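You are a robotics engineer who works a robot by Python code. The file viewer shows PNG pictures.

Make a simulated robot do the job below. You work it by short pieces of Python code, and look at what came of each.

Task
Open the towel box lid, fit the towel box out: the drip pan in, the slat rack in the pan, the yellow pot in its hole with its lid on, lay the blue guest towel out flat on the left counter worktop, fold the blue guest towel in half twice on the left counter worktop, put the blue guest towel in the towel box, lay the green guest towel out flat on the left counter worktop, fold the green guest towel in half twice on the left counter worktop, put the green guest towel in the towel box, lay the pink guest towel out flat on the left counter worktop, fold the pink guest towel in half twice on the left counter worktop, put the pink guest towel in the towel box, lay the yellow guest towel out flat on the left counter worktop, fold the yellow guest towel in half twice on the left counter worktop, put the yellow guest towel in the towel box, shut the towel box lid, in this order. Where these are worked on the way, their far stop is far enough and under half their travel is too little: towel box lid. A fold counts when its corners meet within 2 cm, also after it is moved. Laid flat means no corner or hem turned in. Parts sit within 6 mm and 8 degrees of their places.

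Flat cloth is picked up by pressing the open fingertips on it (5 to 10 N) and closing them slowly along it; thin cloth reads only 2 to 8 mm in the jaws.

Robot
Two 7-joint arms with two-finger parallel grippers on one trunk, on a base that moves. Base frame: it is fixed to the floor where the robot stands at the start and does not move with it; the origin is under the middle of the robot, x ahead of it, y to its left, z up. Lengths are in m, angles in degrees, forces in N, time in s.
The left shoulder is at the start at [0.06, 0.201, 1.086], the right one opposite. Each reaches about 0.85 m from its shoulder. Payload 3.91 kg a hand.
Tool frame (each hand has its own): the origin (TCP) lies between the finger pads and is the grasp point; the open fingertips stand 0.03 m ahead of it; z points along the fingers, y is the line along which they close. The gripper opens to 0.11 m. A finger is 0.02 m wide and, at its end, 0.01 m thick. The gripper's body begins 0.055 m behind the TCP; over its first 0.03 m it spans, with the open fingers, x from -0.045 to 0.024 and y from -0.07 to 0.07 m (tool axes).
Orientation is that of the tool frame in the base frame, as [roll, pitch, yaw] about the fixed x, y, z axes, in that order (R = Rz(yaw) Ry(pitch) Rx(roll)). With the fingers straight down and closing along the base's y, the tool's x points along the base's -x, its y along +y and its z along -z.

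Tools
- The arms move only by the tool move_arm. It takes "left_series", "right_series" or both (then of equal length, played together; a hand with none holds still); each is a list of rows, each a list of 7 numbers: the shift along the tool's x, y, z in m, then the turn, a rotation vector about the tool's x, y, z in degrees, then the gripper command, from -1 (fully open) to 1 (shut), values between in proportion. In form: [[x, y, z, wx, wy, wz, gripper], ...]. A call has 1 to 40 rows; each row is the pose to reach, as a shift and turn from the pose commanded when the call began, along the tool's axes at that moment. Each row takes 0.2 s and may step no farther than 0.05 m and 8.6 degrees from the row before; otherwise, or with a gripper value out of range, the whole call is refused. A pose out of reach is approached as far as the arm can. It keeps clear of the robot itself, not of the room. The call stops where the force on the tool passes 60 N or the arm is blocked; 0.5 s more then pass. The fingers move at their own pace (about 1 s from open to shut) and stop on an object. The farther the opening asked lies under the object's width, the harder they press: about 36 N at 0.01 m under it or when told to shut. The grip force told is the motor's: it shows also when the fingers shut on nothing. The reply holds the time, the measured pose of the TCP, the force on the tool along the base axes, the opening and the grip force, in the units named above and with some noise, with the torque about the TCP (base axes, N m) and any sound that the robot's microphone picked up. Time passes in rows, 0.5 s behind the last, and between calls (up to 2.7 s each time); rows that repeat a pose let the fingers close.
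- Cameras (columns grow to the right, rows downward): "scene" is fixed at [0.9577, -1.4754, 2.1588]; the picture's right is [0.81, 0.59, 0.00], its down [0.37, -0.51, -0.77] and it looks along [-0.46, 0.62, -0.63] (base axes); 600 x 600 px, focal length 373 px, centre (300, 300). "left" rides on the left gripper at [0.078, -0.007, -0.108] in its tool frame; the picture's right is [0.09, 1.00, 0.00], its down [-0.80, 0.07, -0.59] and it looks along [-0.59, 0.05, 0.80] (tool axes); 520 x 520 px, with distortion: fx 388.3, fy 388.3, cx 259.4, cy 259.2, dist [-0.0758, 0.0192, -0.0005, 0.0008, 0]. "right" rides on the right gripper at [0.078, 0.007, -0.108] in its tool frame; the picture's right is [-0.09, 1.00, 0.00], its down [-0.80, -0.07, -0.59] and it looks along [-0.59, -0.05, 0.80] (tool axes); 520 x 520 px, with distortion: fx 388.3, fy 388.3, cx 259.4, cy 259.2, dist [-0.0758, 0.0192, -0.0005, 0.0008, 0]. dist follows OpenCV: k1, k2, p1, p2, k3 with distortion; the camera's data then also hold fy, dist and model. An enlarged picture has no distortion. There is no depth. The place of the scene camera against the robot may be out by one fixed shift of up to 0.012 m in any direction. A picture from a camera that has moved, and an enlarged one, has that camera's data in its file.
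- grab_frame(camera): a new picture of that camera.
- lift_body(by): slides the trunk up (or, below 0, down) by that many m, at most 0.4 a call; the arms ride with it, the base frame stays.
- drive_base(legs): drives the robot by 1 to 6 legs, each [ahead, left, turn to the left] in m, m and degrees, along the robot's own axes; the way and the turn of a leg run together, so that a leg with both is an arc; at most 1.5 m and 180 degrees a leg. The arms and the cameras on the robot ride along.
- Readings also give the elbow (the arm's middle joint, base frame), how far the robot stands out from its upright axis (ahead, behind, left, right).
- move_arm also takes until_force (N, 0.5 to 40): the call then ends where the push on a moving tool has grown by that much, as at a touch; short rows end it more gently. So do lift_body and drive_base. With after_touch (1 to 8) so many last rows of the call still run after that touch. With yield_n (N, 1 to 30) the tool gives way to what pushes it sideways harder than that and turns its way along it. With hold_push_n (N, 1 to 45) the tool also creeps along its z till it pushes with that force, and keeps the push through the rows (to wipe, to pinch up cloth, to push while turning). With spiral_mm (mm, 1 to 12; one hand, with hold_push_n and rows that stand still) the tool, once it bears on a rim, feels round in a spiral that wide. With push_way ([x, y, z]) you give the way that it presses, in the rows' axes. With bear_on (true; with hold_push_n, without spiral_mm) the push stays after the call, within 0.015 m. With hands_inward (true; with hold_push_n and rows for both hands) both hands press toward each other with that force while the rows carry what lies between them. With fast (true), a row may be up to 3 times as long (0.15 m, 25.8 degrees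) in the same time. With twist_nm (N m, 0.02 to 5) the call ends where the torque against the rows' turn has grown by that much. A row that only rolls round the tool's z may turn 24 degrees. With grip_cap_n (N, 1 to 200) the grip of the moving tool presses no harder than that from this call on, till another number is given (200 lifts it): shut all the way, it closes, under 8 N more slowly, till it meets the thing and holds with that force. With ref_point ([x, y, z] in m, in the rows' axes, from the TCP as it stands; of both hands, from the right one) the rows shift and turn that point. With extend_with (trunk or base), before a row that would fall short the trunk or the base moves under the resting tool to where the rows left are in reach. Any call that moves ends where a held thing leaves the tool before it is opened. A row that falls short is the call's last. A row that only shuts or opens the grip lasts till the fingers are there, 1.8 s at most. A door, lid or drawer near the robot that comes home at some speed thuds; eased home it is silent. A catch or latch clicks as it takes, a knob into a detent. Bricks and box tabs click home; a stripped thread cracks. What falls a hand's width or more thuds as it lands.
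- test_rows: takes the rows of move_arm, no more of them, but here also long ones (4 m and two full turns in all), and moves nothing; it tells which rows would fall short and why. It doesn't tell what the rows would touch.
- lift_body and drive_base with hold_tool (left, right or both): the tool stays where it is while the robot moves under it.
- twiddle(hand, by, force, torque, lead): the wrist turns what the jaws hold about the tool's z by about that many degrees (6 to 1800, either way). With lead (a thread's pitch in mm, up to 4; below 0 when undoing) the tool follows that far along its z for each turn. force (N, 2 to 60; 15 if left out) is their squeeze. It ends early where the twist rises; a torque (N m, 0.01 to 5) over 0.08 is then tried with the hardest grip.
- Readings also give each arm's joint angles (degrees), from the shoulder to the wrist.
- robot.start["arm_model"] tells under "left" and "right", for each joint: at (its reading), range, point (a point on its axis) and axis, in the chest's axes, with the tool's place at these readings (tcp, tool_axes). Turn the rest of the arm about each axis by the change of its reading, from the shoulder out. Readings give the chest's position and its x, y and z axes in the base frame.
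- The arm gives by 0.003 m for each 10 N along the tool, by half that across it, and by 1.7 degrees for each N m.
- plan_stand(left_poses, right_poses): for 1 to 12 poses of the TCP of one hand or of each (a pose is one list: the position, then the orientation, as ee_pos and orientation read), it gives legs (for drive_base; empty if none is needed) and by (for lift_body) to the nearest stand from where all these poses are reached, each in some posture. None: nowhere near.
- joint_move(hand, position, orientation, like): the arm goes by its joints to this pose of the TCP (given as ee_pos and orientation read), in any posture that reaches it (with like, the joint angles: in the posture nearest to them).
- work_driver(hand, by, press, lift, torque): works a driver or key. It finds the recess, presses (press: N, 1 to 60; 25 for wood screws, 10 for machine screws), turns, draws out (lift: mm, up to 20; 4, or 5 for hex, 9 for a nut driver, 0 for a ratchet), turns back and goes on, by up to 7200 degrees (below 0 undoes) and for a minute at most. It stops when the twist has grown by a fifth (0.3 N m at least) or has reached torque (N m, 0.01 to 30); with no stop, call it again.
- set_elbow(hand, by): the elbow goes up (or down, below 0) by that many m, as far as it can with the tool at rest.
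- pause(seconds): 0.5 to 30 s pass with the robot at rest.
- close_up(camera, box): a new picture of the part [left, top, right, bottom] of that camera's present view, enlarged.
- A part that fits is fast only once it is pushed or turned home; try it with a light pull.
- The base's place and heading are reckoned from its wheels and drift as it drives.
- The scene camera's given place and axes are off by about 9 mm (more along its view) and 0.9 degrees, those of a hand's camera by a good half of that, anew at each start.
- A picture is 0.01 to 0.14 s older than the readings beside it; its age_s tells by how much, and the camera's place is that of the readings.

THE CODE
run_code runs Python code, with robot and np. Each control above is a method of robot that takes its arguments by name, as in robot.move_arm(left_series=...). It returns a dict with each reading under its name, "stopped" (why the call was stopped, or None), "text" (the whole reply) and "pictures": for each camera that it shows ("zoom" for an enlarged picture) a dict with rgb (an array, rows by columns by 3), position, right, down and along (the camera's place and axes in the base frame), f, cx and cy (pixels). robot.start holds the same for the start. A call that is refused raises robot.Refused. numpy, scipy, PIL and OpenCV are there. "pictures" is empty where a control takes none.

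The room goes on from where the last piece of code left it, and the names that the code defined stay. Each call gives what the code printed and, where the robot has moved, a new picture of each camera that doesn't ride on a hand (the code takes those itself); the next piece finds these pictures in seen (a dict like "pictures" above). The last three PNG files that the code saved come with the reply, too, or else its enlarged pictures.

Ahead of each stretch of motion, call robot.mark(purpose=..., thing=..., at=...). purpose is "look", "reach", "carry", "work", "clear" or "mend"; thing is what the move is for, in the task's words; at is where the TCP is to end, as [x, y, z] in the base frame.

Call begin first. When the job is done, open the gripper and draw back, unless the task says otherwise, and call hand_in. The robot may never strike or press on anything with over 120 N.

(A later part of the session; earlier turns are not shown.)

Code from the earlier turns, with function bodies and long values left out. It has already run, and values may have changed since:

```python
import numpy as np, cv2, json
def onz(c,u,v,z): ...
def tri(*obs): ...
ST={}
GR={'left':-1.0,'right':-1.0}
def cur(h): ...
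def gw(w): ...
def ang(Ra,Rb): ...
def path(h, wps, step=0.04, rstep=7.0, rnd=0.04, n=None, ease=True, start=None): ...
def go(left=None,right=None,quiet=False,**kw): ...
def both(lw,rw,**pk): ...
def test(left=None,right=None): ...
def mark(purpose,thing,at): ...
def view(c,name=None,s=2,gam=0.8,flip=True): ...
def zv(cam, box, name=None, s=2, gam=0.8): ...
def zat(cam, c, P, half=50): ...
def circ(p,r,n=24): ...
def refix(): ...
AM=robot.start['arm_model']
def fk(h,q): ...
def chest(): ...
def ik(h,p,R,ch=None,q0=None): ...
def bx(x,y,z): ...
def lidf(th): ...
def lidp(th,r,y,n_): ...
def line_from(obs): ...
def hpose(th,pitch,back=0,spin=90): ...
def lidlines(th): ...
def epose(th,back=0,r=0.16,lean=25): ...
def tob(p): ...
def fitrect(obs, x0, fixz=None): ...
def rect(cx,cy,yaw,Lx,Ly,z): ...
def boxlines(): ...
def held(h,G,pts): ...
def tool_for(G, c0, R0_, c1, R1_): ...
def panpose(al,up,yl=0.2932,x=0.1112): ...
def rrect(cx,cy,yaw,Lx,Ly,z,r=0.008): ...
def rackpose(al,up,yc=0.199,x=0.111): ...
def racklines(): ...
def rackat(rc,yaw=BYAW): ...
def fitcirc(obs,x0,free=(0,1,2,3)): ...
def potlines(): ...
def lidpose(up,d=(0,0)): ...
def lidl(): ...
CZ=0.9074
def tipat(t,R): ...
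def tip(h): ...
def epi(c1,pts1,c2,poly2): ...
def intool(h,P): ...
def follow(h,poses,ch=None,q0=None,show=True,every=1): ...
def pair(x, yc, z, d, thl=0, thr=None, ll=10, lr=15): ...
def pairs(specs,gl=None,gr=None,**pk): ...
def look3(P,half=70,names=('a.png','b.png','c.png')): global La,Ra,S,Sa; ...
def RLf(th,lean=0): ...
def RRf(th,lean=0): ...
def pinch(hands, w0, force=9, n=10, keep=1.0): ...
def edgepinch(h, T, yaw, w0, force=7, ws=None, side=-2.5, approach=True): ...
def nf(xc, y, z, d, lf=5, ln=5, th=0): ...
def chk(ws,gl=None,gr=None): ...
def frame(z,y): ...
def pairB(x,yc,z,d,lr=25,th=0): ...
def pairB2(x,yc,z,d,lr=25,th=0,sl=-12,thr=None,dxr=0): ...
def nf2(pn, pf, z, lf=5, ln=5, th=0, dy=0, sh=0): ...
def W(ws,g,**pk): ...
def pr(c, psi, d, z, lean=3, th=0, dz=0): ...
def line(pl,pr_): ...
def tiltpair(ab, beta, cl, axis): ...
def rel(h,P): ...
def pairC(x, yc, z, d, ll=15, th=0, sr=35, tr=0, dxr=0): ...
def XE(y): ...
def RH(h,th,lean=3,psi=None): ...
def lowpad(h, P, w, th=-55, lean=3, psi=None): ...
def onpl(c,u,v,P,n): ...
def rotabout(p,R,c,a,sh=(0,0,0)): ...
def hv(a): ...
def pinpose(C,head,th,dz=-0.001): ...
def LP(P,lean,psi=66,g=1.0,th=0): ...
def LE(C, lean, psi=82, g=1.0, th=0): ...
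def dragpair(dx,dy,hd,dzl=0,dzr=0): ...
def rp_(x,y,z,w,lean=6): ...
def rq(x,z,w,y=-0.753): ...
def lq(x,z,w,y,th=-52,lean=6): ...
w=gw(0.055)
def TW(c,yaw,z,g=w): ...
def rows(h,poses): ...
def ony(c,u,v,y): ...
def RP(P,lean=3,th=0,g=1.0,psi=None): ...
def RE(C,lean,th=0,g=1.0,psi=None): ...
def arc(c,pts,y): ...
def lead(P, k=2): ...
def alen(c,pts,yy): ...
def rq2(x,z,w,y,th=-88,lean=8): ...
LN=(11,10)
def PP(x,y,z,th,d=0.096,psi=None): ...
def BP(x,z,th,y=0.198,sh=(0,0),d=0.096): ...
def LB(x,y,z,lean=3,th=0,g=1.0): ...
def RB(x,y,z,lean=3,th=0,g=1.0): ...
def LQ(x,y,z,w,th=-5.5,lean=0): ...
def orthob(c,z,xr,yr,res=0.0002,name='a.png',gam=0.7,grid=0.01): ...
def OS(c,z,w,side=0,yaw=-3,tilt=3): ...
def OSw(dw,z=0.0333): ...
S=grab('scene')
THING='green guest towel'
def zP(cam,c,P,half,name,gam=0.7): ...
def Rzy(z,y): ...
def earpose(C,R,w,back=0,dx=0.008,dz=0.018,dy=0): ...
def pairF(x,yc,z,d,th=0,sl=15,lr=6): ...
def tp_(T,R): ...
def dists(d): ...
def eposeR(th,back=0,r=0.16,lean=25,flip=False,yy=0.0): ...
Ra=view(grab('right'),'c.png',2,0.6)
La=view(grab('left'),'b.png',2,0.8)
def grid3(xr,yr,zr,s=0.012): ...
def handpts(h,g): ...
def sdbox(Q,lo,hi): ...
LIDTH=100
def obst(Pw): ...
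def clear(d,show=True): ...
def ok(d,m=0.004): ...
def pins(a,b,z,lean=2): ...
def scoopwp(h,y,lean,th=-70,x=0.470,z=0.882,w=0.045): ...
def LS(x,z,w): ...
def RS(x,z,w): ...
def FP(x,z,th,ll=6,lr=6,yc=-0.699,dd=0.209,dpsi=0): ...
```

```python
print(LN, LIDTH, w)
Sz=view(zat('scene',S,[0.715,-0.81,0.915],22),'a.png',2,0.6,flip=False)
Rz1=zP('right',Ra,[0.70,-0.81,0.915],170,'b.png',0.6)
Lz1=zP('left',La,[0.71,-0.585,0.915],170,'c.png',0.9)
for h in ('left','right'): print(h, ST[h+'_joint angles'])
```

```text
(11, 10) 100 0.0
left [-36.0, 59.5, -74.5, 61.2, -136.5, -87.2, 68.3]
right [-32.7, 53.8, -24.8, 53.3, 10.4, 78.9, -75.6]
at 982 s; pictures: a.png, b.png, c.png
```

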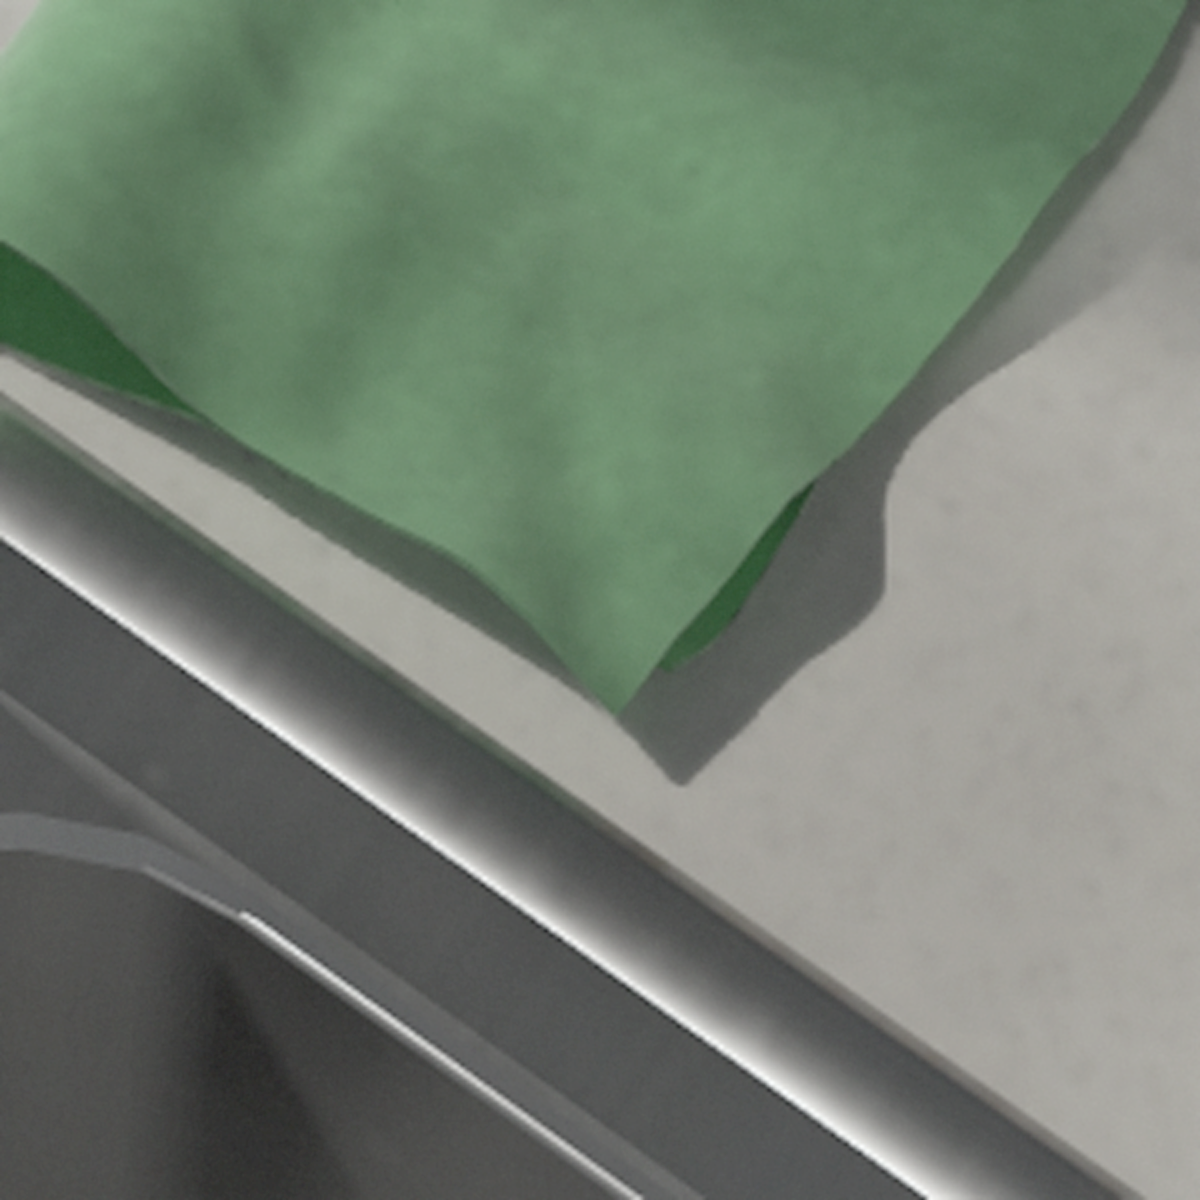

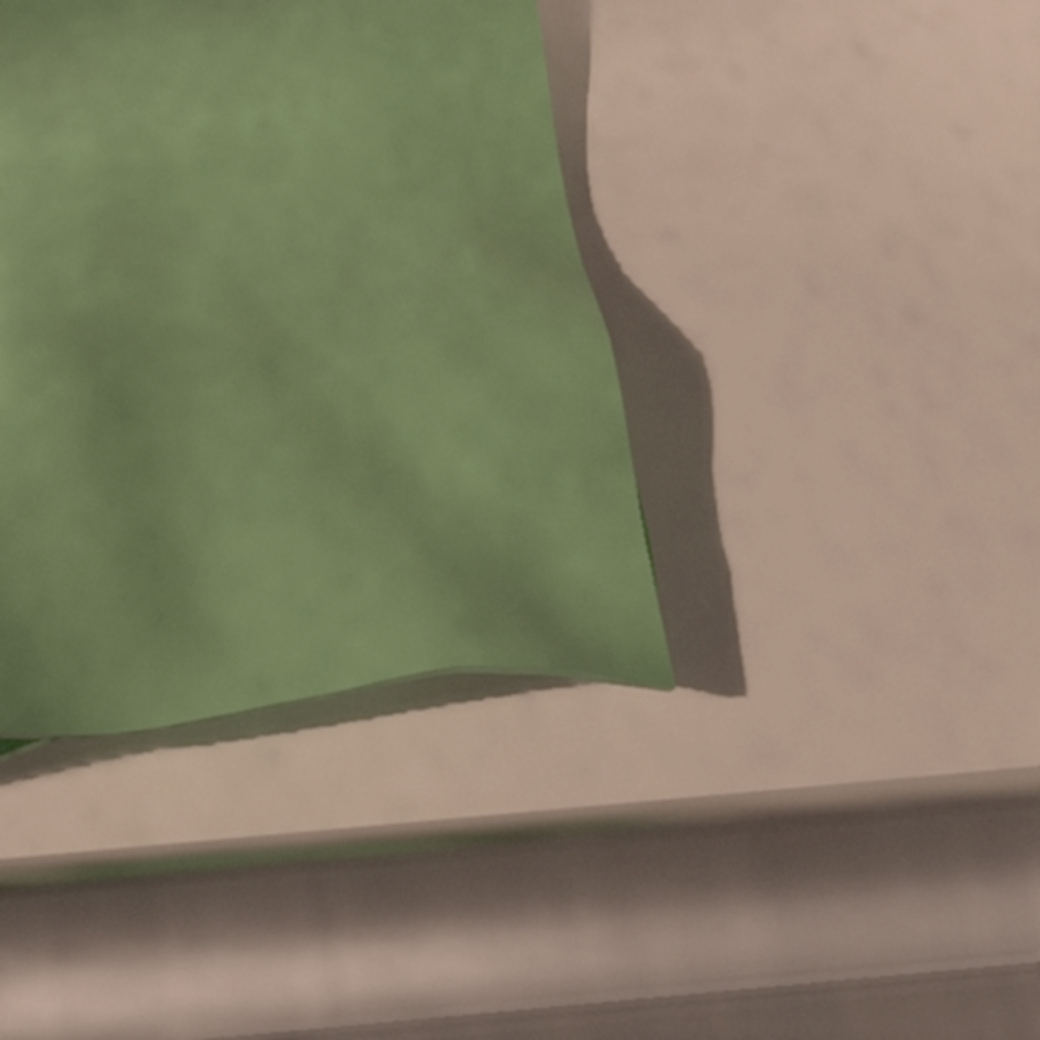

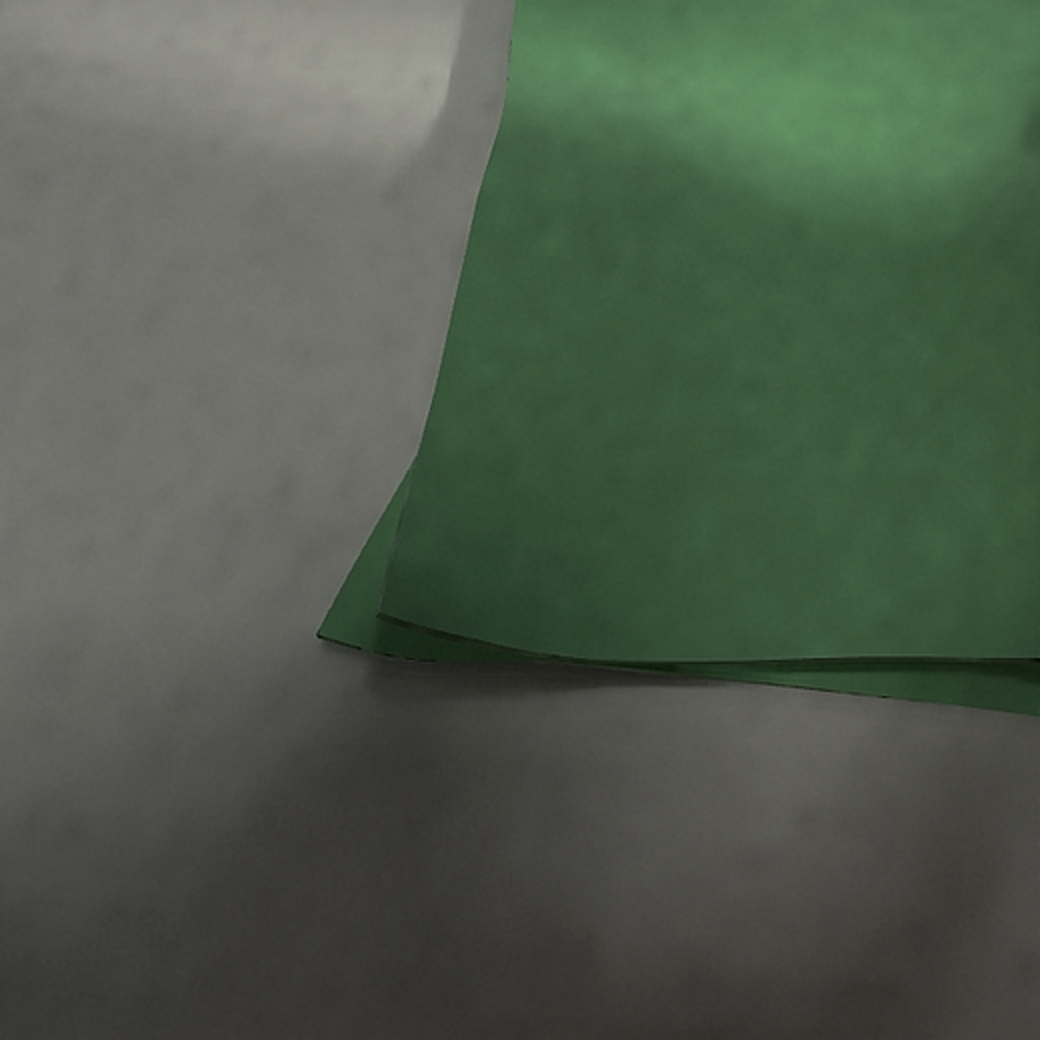

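```python
G10=gw(0.098)
c0=[0.668,-0.699]
lw=[TW([0.664,-0.66],-140,1.02,gw(0.08)),TW(c0,-182.5,0.965,G10),TW(c0,-182.5,0.925,G10)]
Rr=RH('right',-12,16)
rw=[(tipat([0.61,-0.84,1.045],RH('right',-5,13)),RH('right',-5,13),gw(0.05)),(tipat([0.56,-0.86,1.03],Rr),Rr,gw(0.045)),(tipat([0.55,-0.86,1.025],Rr),Rr,gw(0.045))]
d=both(lw,rw,rstep=8)
print(len(d['left']))
if ok(d):
    mark('reach',THING,d['left'][-1][0]); go(**d)
    p,R=cur('left')
    r=go(left=[(p-[0,0,0.004*k],R,G10) for k in range(1,5)],until_force=3)
    print(tip('left'))
    look3([0.665,-0.70,0.915],60)
```

```text
14
clearance mm: l fingers-counter 18 (row 13)
every row is in reach
t=985.9 stop=None
 l p=[0.6683, -0.6993, 0.9547] o=[-180.0, 0.1, -2.2] F=[0.1, 0.1, 0.6] M=[-0.01, 0.02, 0.01] w=0.0979 gf=0.1 q=[-39.3, 70.8, -61.3, 62.7, -141.6, -71.4, -8.4]
 r p=[0.5439, -0.8685, 1.0535] o=[-167.8, 15.8, -88.9] F=[0.6, 0.9, -0.4] M=[-0.13, 0.09, -0.01] w=0.0450 gf=0.1 q=[-36.2, 26.7, -25.6, 100.0, 7.0, 45.5, -84.1]
  >> left joints allow a turn about the tool's z of: [170.0, -190.0] | right joints allow a turn about the tool's z of: [290.0, -140.0]
t=987.5 stop=stopped in row 4 (left hand): the force on the tool changed by as much as was asked; the commanded pose now lies on the row's line, as far along as the tool got
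 l p=[0.6679, -0.6996, 0.9424] o=[-180.0, 0.1, -2.2] F=[0.1, 0.0, 1.2] M=[0.01, -0.02, 0.01] w=0.0979 gf=0.1 q=[-39.0, 71.8, -60.9, 63.3, -141.1, -70.0, -8.7]
  >> left joints allow a turn about the tool's z of: [170.0, -190.0] | stopped in row 4 (left hand): the force on the tool changed by as much as was asked; the commanded pose now lies on the row's line, as far along as the tool got
[ 0.6678 -0.6996  0.9124]
at 987 s; pictures: scene, a.png, b.png, c.png
```

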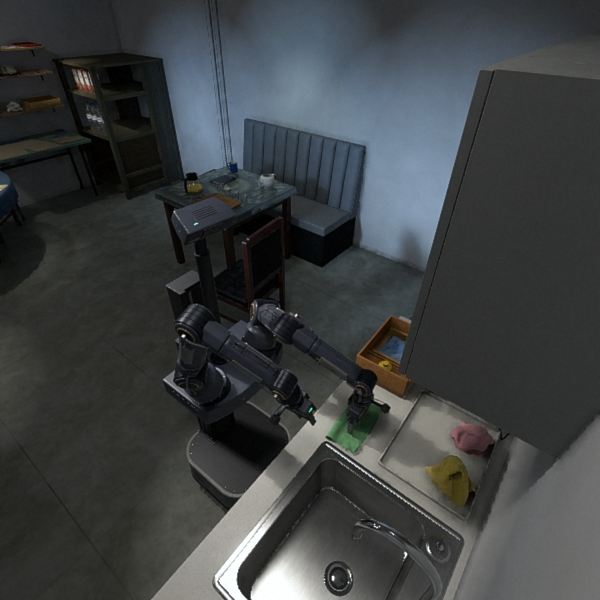

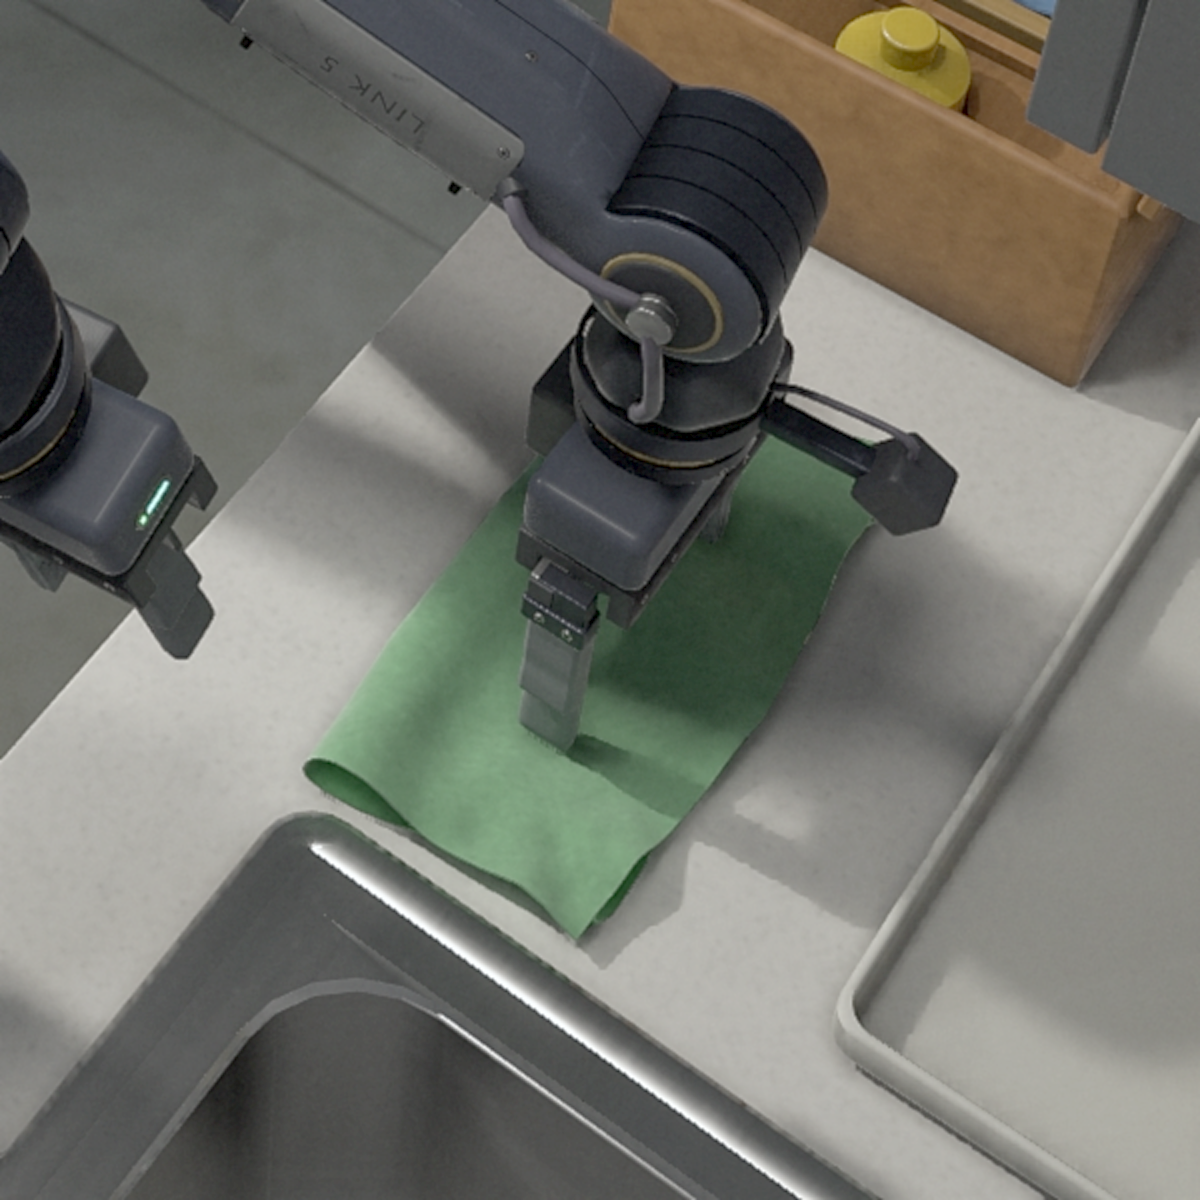

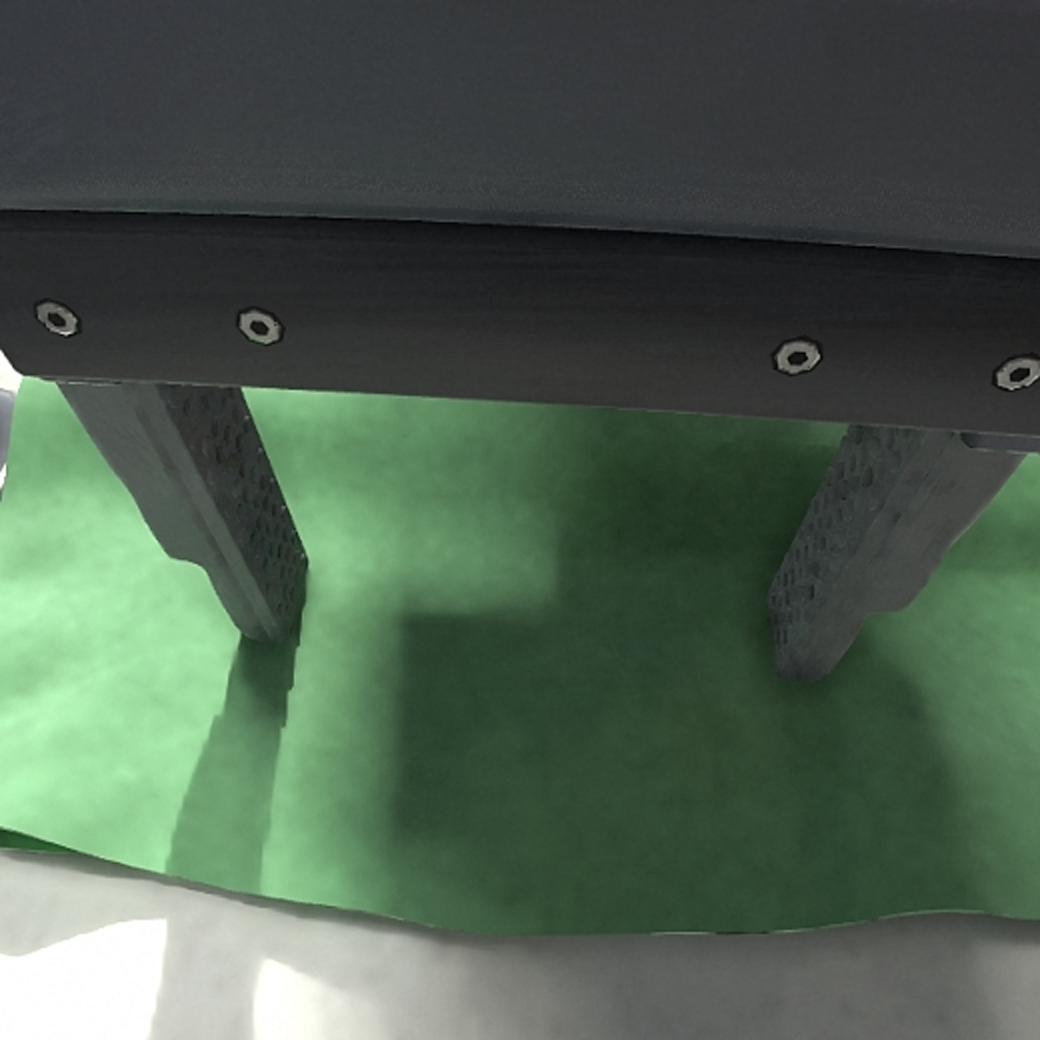

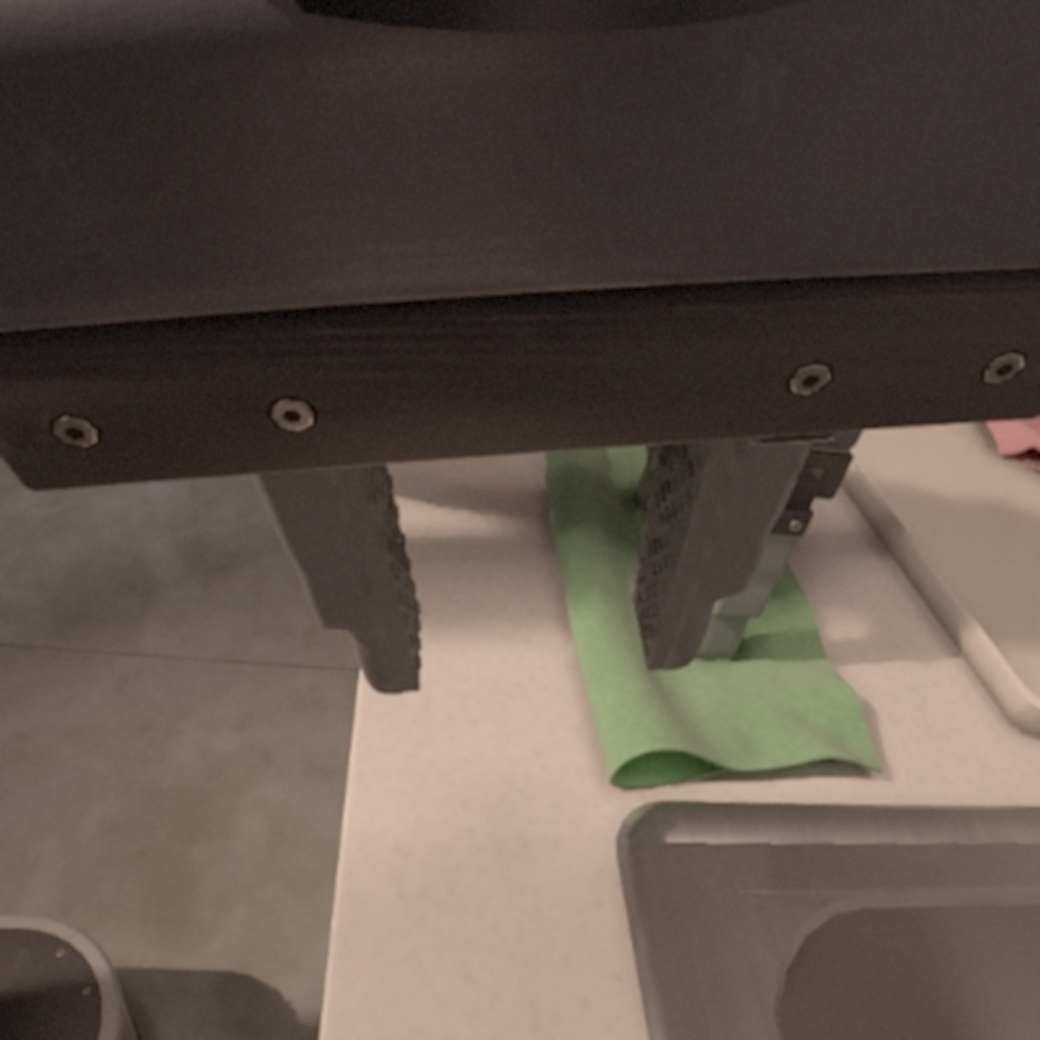

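```python
zt=0.9110
P1=path('left',[TW([0.668,-0.699],-182.5,zt,G10)],n=1)
wps=[TW([0.664,-0.688],-175,zt,G10),TW([0.658,-0.681],-163,zt,G10),TW([0.645,-0.682],-137,zt,G10)]
P2=path('left',wps,step=0.008,rstep=4.5,start=P1[-1])
d=dict(left=P1+P2)
print(len(d['left']))
if ok(dict(left=d['left'],right=[cur('right')+(GR['right'],)]*len(d['left']))):
    mark('work',THING,d['left'][-1][0]); go(**d)
    print(tip('left'))
    look3([0.645,-0.69,0.915],60)
```

```text
13
clearance mm: l fingers-counter 4 (row 4)
every row is in reach
t=990.4 stop=None
 l p=[0.6457, -0.6815, 0.9421] o=[180.0, -0.2, 42.7] F=[0.5, -0.2, 4.0] M=[-0.02, 0.0, -0.04] w=0.0976 gf=0.2 q=[-43.5, 73.1, -69.1, 71.7, -133.0, -69.6, 28.4]
  >> left joints allow a turn about the tool's z of: [210.0, -150.0]
[ 0.6458 -0.6814  0.9121]
at 990 s; pictures: scene, a.png, b.png, c.png
```

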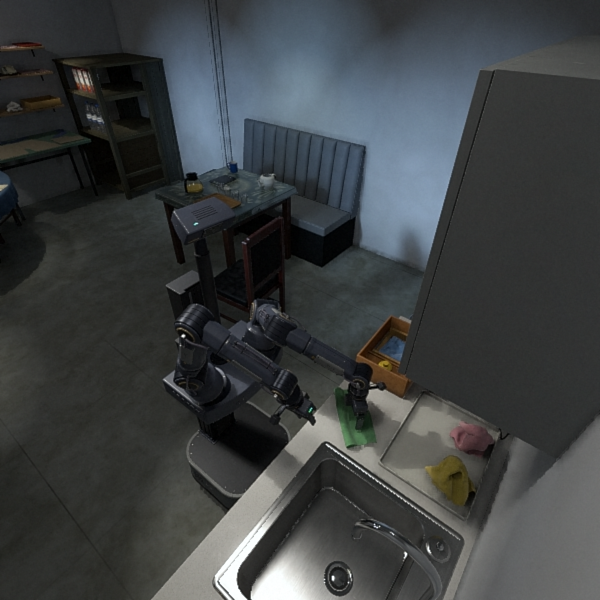

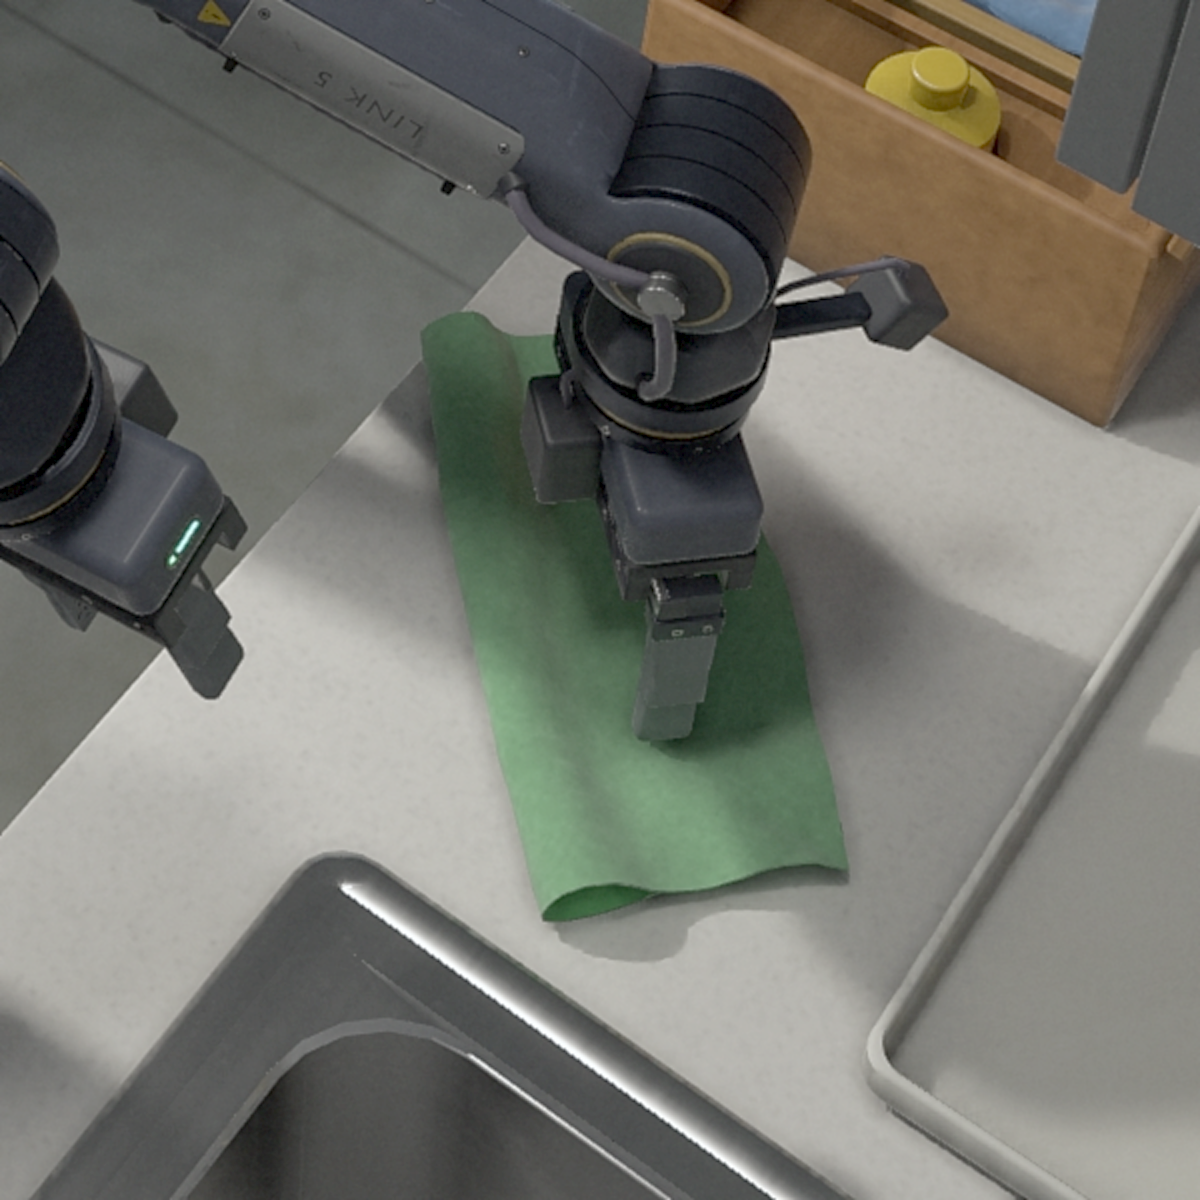

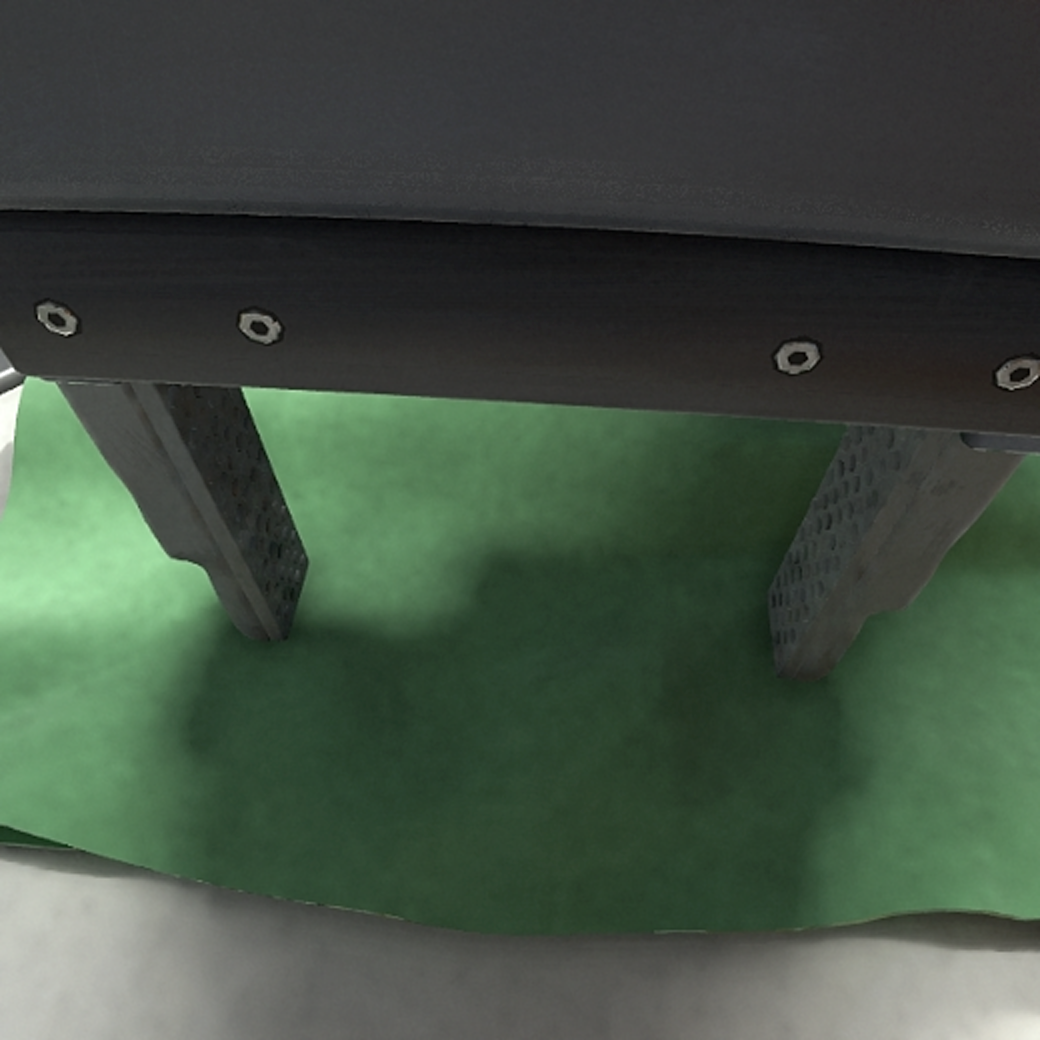

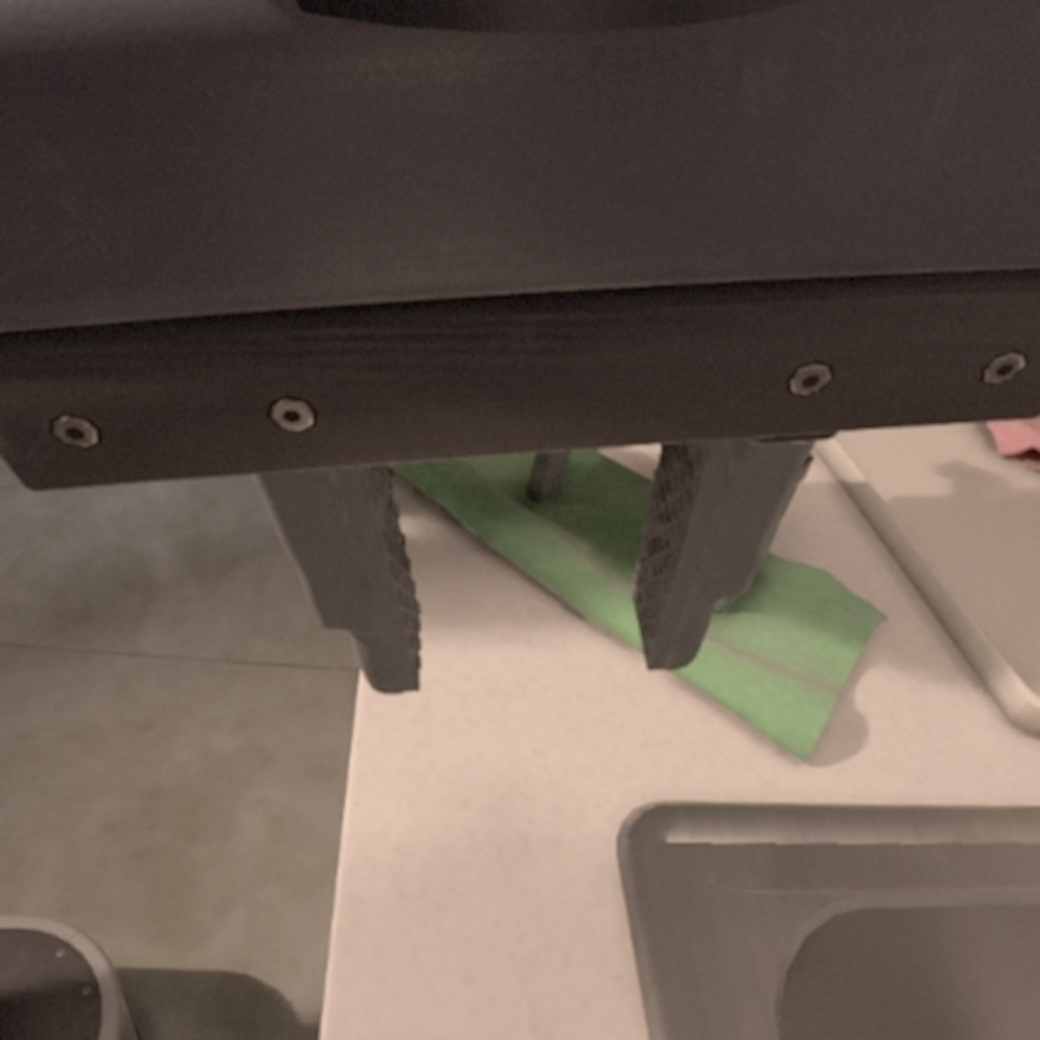

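```python
zt=0.9108
lw=[TW([0.636,-0.687],-115,zt,G10),TW([0.627,-0.692],-100,zt,G10),TW([0.6145,-0.695],-92.0,zt,G10)]
yF=-0.735
rw=[lowpad('right',[0.475,-0.79,0.955],0.04,-38,22),lowpad('right',[0.452,yF-0.005,0.90],0.045,-62,16),lowpad('right',[0.462,yF,0.884],0.045,-70,10)]
nl=path('left',lw,step=0.007,rstep=4.5)
d=dict(left=nl,right=path('right',rw,n=len(nl)))
print(len(nl))
if ok(d):
    mark('work',THING,d['left'][-1][0]); go(**d)
    print(tip('left'))
    look3([0.60,-0.69,0.915],60)
```

```text
12
clearance mm: l fingers-counter 3 (row 7)
left hand would fall short: row 11 (row 11: the arm would meet the other arm; short by 0.003 m and 2.0 degrees; another posture of the arm reaches the last pose; with extend_with the robot looks for a place from which the rows are in reach)
at 990 s; pictures: scene
```

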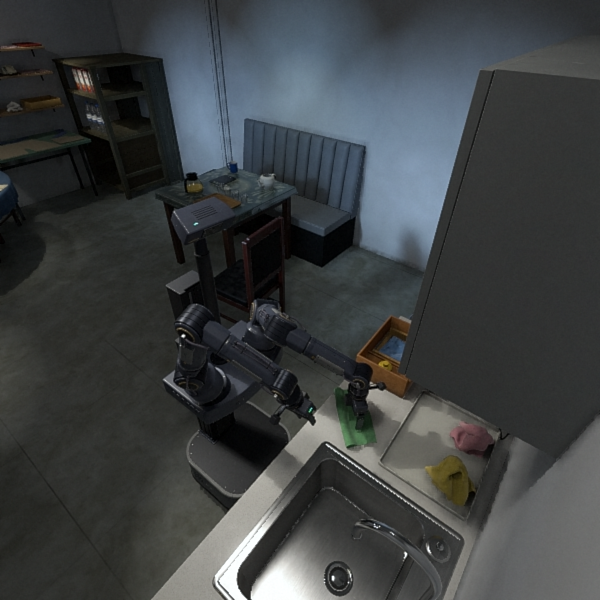

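```python
test(left=d['left']); test(right=d['right'])
for yy,ln in ((-0.735,16),(-0.76,16),(-0.78,20)):
    rw=[lowpad('right',[0.475,-0.82,0.955],0.04,-38,22),lowpad('right',[0.452,yy-0.015,0.90],0.045,-62,ln+4),lowpad('right',[0.462,yy,0.884],0.045,-70,ln)]
    d=dict(left=nl,right=path('right',rw,n=len(nl))); print(yy,ln); ok(d)
q,e,pts=ik('left',*nl[-1][:2]); print(q.round(),np.array(pts).round(3))
q,e,pts=ik('right',*d['right'][-1][:2]); print(q.round(),np.array(pts).round(3))
```

```text
every row is in reach
every row is in reach
-0.735 16
clearance mm: l fingers-counter 3 (row 7)
every row is in reach
-0.76 16
clearance mm: l fingers-counter 3 (row 7)
every row is in reach
-0.78 20
clearance mm: l fingers-counter 3 (row 7)
every row is in reach
[ -50.   77.  -76.   79. -125.  -71.   70.] [[ 0.129 -0.625  0.936]
 [ 0.131 -0.57   1.087]
 [ 0.192 -0.635  1.135]
 [ 0.334 -0.788  1.246]
 [ 0.424 -0.758  1.214]
 [ 0.615 -0.695  1.146]
 [ 0.615 -0.695  1.076]]
[-57.  72. -22. 142.  21. -84. -70.] [[ 0.118 -0.917  0.936]
 [ 0.116 -0.973  1.087]
 [ 0.171 -0.91   1.144]
 [ 0.3   -0.762  1.277]
 [ 0.287 -0.791  1.182]
 [ 0.259 -0.852  0.981]
 [ 0.322 -0.831  0.958]]
at 990 s; pictures: scene
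```

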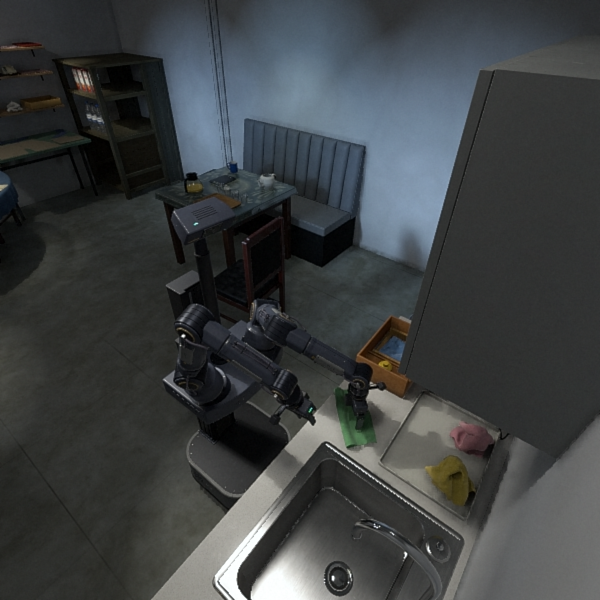

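```python
for k in ST: print(k, ST[k])
print(np.array(AM['left']['range'])); print(np.array(AM['right']['range']))
```

```text
stopped None
t 990.4
left_ee_pos [0.6457, -0.6815, 0.9421]
left_orientation [180.0, -0.2, 42.7]
left_contact_force [0.5, -0.2, 4.0]
left_moment [-0.02, 0.0, -0.04]
left_width 0.0976
left_gripper_force 0.2
left_joint angles [-43.5, 73.1, -69.1, 71.7, -133.0, -69.6, 28.4]
left_elbow [0.359, -0.753, 1.256]
right_ee_pos [0.544, -0.8685, 1.0536]
right_orientation [-167.8, 15.8, -88.9]
right_contact_force [0.4, 0.9, -0.6]
right_moment [-0.11, 0.07, -0.02]
right_width 0.045
right_gripper_force 0.2
right_joint angles [-36.2, 26.7, -25.6, 99.9, 7.1, 45.5, -84.1]
right_elbow [0.238, -0.996, 1.401]
trunk travel left (down, up) [-0.531, 0.059]
robot x, y, heading [0.0595, -0.7674, -2.2]
stands out [0.65, 0.29, 0.3, 0.3]
chest position [0.0657, -0.7689, 1.0869]
chest axes [[0.9993, -0.0386, -0.0021], [0.0386, 0.9993, 0.0005], [0.002, -0.0006, 1.0]]
arm_model {'left': {'at': [15.02, 27.02, 0.02, 67.4, -19.59, 80.67, -12.67], 'range': [[-129.0, 129.0], [-84.0, 118.0], [-147.0, 147.0], [2.0, 152.0], [-164.0, 164.0], [-115.0, 115.0], [-172.0, 172.0]], 'point': [[0.0581, 0.1461, -0.1508], [0.0577, 0.2012, 0.0004], [0.1021, 0.2434, 0.0812], [0.2055, 0.3418, 0.2699], [0.3017, 0.3634, 0.254], [0.5061, 0.4093, 0.2203], [0.5063, 0.4093, 0.1503]], 'axis': [[-0.002, 0.3428, 0.9394], [-0.2585, 0.9073, -0.3316], [-0.4372, -0.416, -0.7974], [-0.2582, 0.9073, -0.3317], [-0.9634, -0.2161, 0.1589], [-0.219, 0.9757, -0.0007], [-0.0033, -0.0001, 1.0]], 'slides': [False, False, False, False, False, False, False], 'tcp': [0.5068, 0.4093, 0.0153], 'tool_axes': [[-1.0, 0.0003, -0.0033], [0.0003, 1.0, 0.0001], [0.0033, 0.0001, -1.0]]}, 'right': {'at': [-0.8, 28.0, -22.04, 88.94, -10.46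, 58.78, -13.56], 'range': [[-129.0, 129.0], [-84.0, 118.0], [-147.0, 147.0], [2.0, 152.0], [-164.0, 164.0], [-115.0, 115.0], [-172.0, 172.0]], 'point': [[0.0581, -0.1464, -0.1509], [0.0577, -0.2016, 0.0003], [0.1052, -0.2317, 0.0847], [0.2158, -0.3019, 0.2817], [0.299, -0.3216, 0.2302], [0.4758, -0.3636, 0.1206], [0.4759, -0.3637, 0.0506]], 'axis': [[0.002, 0.343, -0.9393], [-0.0147, 0.9392, 0.343], [0.4677, -0.2967, 0.8326], [0.318, 0.9354, 0.1547], [0.8332, -0.1978, -0.5164], [0.2306, 0.9731, -0.0007], [0.0021, -0.0013, -1.0]], 'slides': [False, False, False, False, False, False, False], 'tcp': [0.4762, -0.3638, -0.0844], 'tool_axes': [[-1.0, -0.004, -0.0021], [-0.004, 1.0, -0.0013], [0.0021, -0.0013, -1.0]]}}
left joints allow a turn about the tool's z of [210.0, -150.0]
right joints allow a turn about the tool's z of [290.0, -140.0]
stopped in row 8 (left hand) the force on the tool changed by as much as was asked; the commanded pose now lies on the row's line, as far along as the tool got
stopped in row 5 (left hand) the force on the tool changed by as much as was asked; the commanded pose now lies on the row's line, as far along as the tool got
stopped in row 10 (left hand) the force on the tool changed by as much as was asked; the commanded pose now lies on the row's line, as far along as the tool got
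stopped in row 5 (right hand) the force on the tool changed by as much as was asked; the commanded pose now lies on the row's line, as far along as the tool got
left_mean force [0.16, 0.13, 0.41]
right_mean force [0.16, 0.85, -0.95]
stopped in row 8 (right hand) the force on the tool changed by as much as was asked; the commanded pose now lies on the row's line, as far along as the tool got
stopped in row 6 (left hand) the force on the tool changed by as much as was asked; the commanded pose now lies on the row's line, as far along as the tool got
stopped in row 4 (right hand) the force on the tool changed by as much as was asked; the commanded pose now lies on the row's line, as far along as the tool got
stopped in row 4 (left hand) the force on the tool changed by as much as was asked; the commanded pose now lies on the row's line, as far along as the tool got
stopped in row 3 (left hand) the force on the tool changed by as much as was asked; the commanded pose now lies on the row's line, as far along as the tool got
stopped in row 6 (right hand) the force on the tool changed by as much as was asked; the commanded pose now lies on the row's line, as far along as the tool got
left hand out of reach, approached as far as the arm can row 2 (row 2: the arm would meet the robot's body; short by 0.006 m and 1.0 degrees)
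stopped in row 9 (left hand) the force on the tool changed by as much as was asked; the commanded pose now lies on the row's line, as far along as the tool got
heard thud
[[-129.  129.]
 [ -84.  118.]
 [-147.  147.]
 [   2.  152.]
 [-164.  164.]
 [-115.  115.]
 [-172.  172.]]
[[-129.  129.]
 [ -84.  118.]
 [-147.  147.]
 [   2.  152.]
 [-164.  164.]
 [-115.  115.]
 [-172.  172.]]
at 990 s; pictures: none, as the robot has not moved
```

```python
yy,ln=-0.742,16
rw=[lowpad('right',[0.475,-0.82,0.955],0.04,-38,22),lowpad('right',[0.452,yy-0.015,0.90],0.045,-62,ln+4),lowpad('right',[0.462,yy,0.884],0.045,-70,ln)]
d=dict(left=nl,right=path('right',rw,n=len(nl)))
print(max(np.linalg.norm(a[0]-b[0]) for a,b in zip(d['right'],d['right'][1:])),max(ang(a[1],b[1]) for a,b in zip(d['right'],d['right'][1:])))
if ok(d):
    mark('work',THING,d['left'][-1][0]); go(**d)
    print(tip('left'),ST['left_elbow'],ST['right_elbow'])
    look3([0.60,-0.69,0.915],60)
```

```text
0.021352070784216318 5.579111878600937
clearance mm: l fingers-counter 3 (row 7)
every row is in reach
t=994.1 stop=None
 l p=[0.6154, -0.6938, 0.9421] o=[179.9, 0.0, 87.6] F=[0.6, 0.1, 4.6] M=[0.03, 0.02, -0.01] w=0.0976 gf=0.1 q=[-37.7, 57.3, -41.2, 79.1, -163.3, -56.7, 91.0]
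 r p=[0.4411, -0.7491, 0.916] o=[-109.5, 5.4, -77.0] F=[1.3, 0.7, -0.9] M=[-0.02, -0.01, -0.06] w=0.0450 gf=0.2 q=[-55.0, 68.6, -8.2, 136.3, 34.6, -80.9, -83.2]
  >> left joints allow a turn about the tool's z of: [260.0, 0.0] | right joints allow a turn about the tool's z of: [360.0, 0.0]
[ 0.6155 -0.6938  0.9121] [0.352, -0.679, 1.319] [0.304, -0.779, 1.292]
at 994 s; pictures: scene, a.png, b.png, c.png
```

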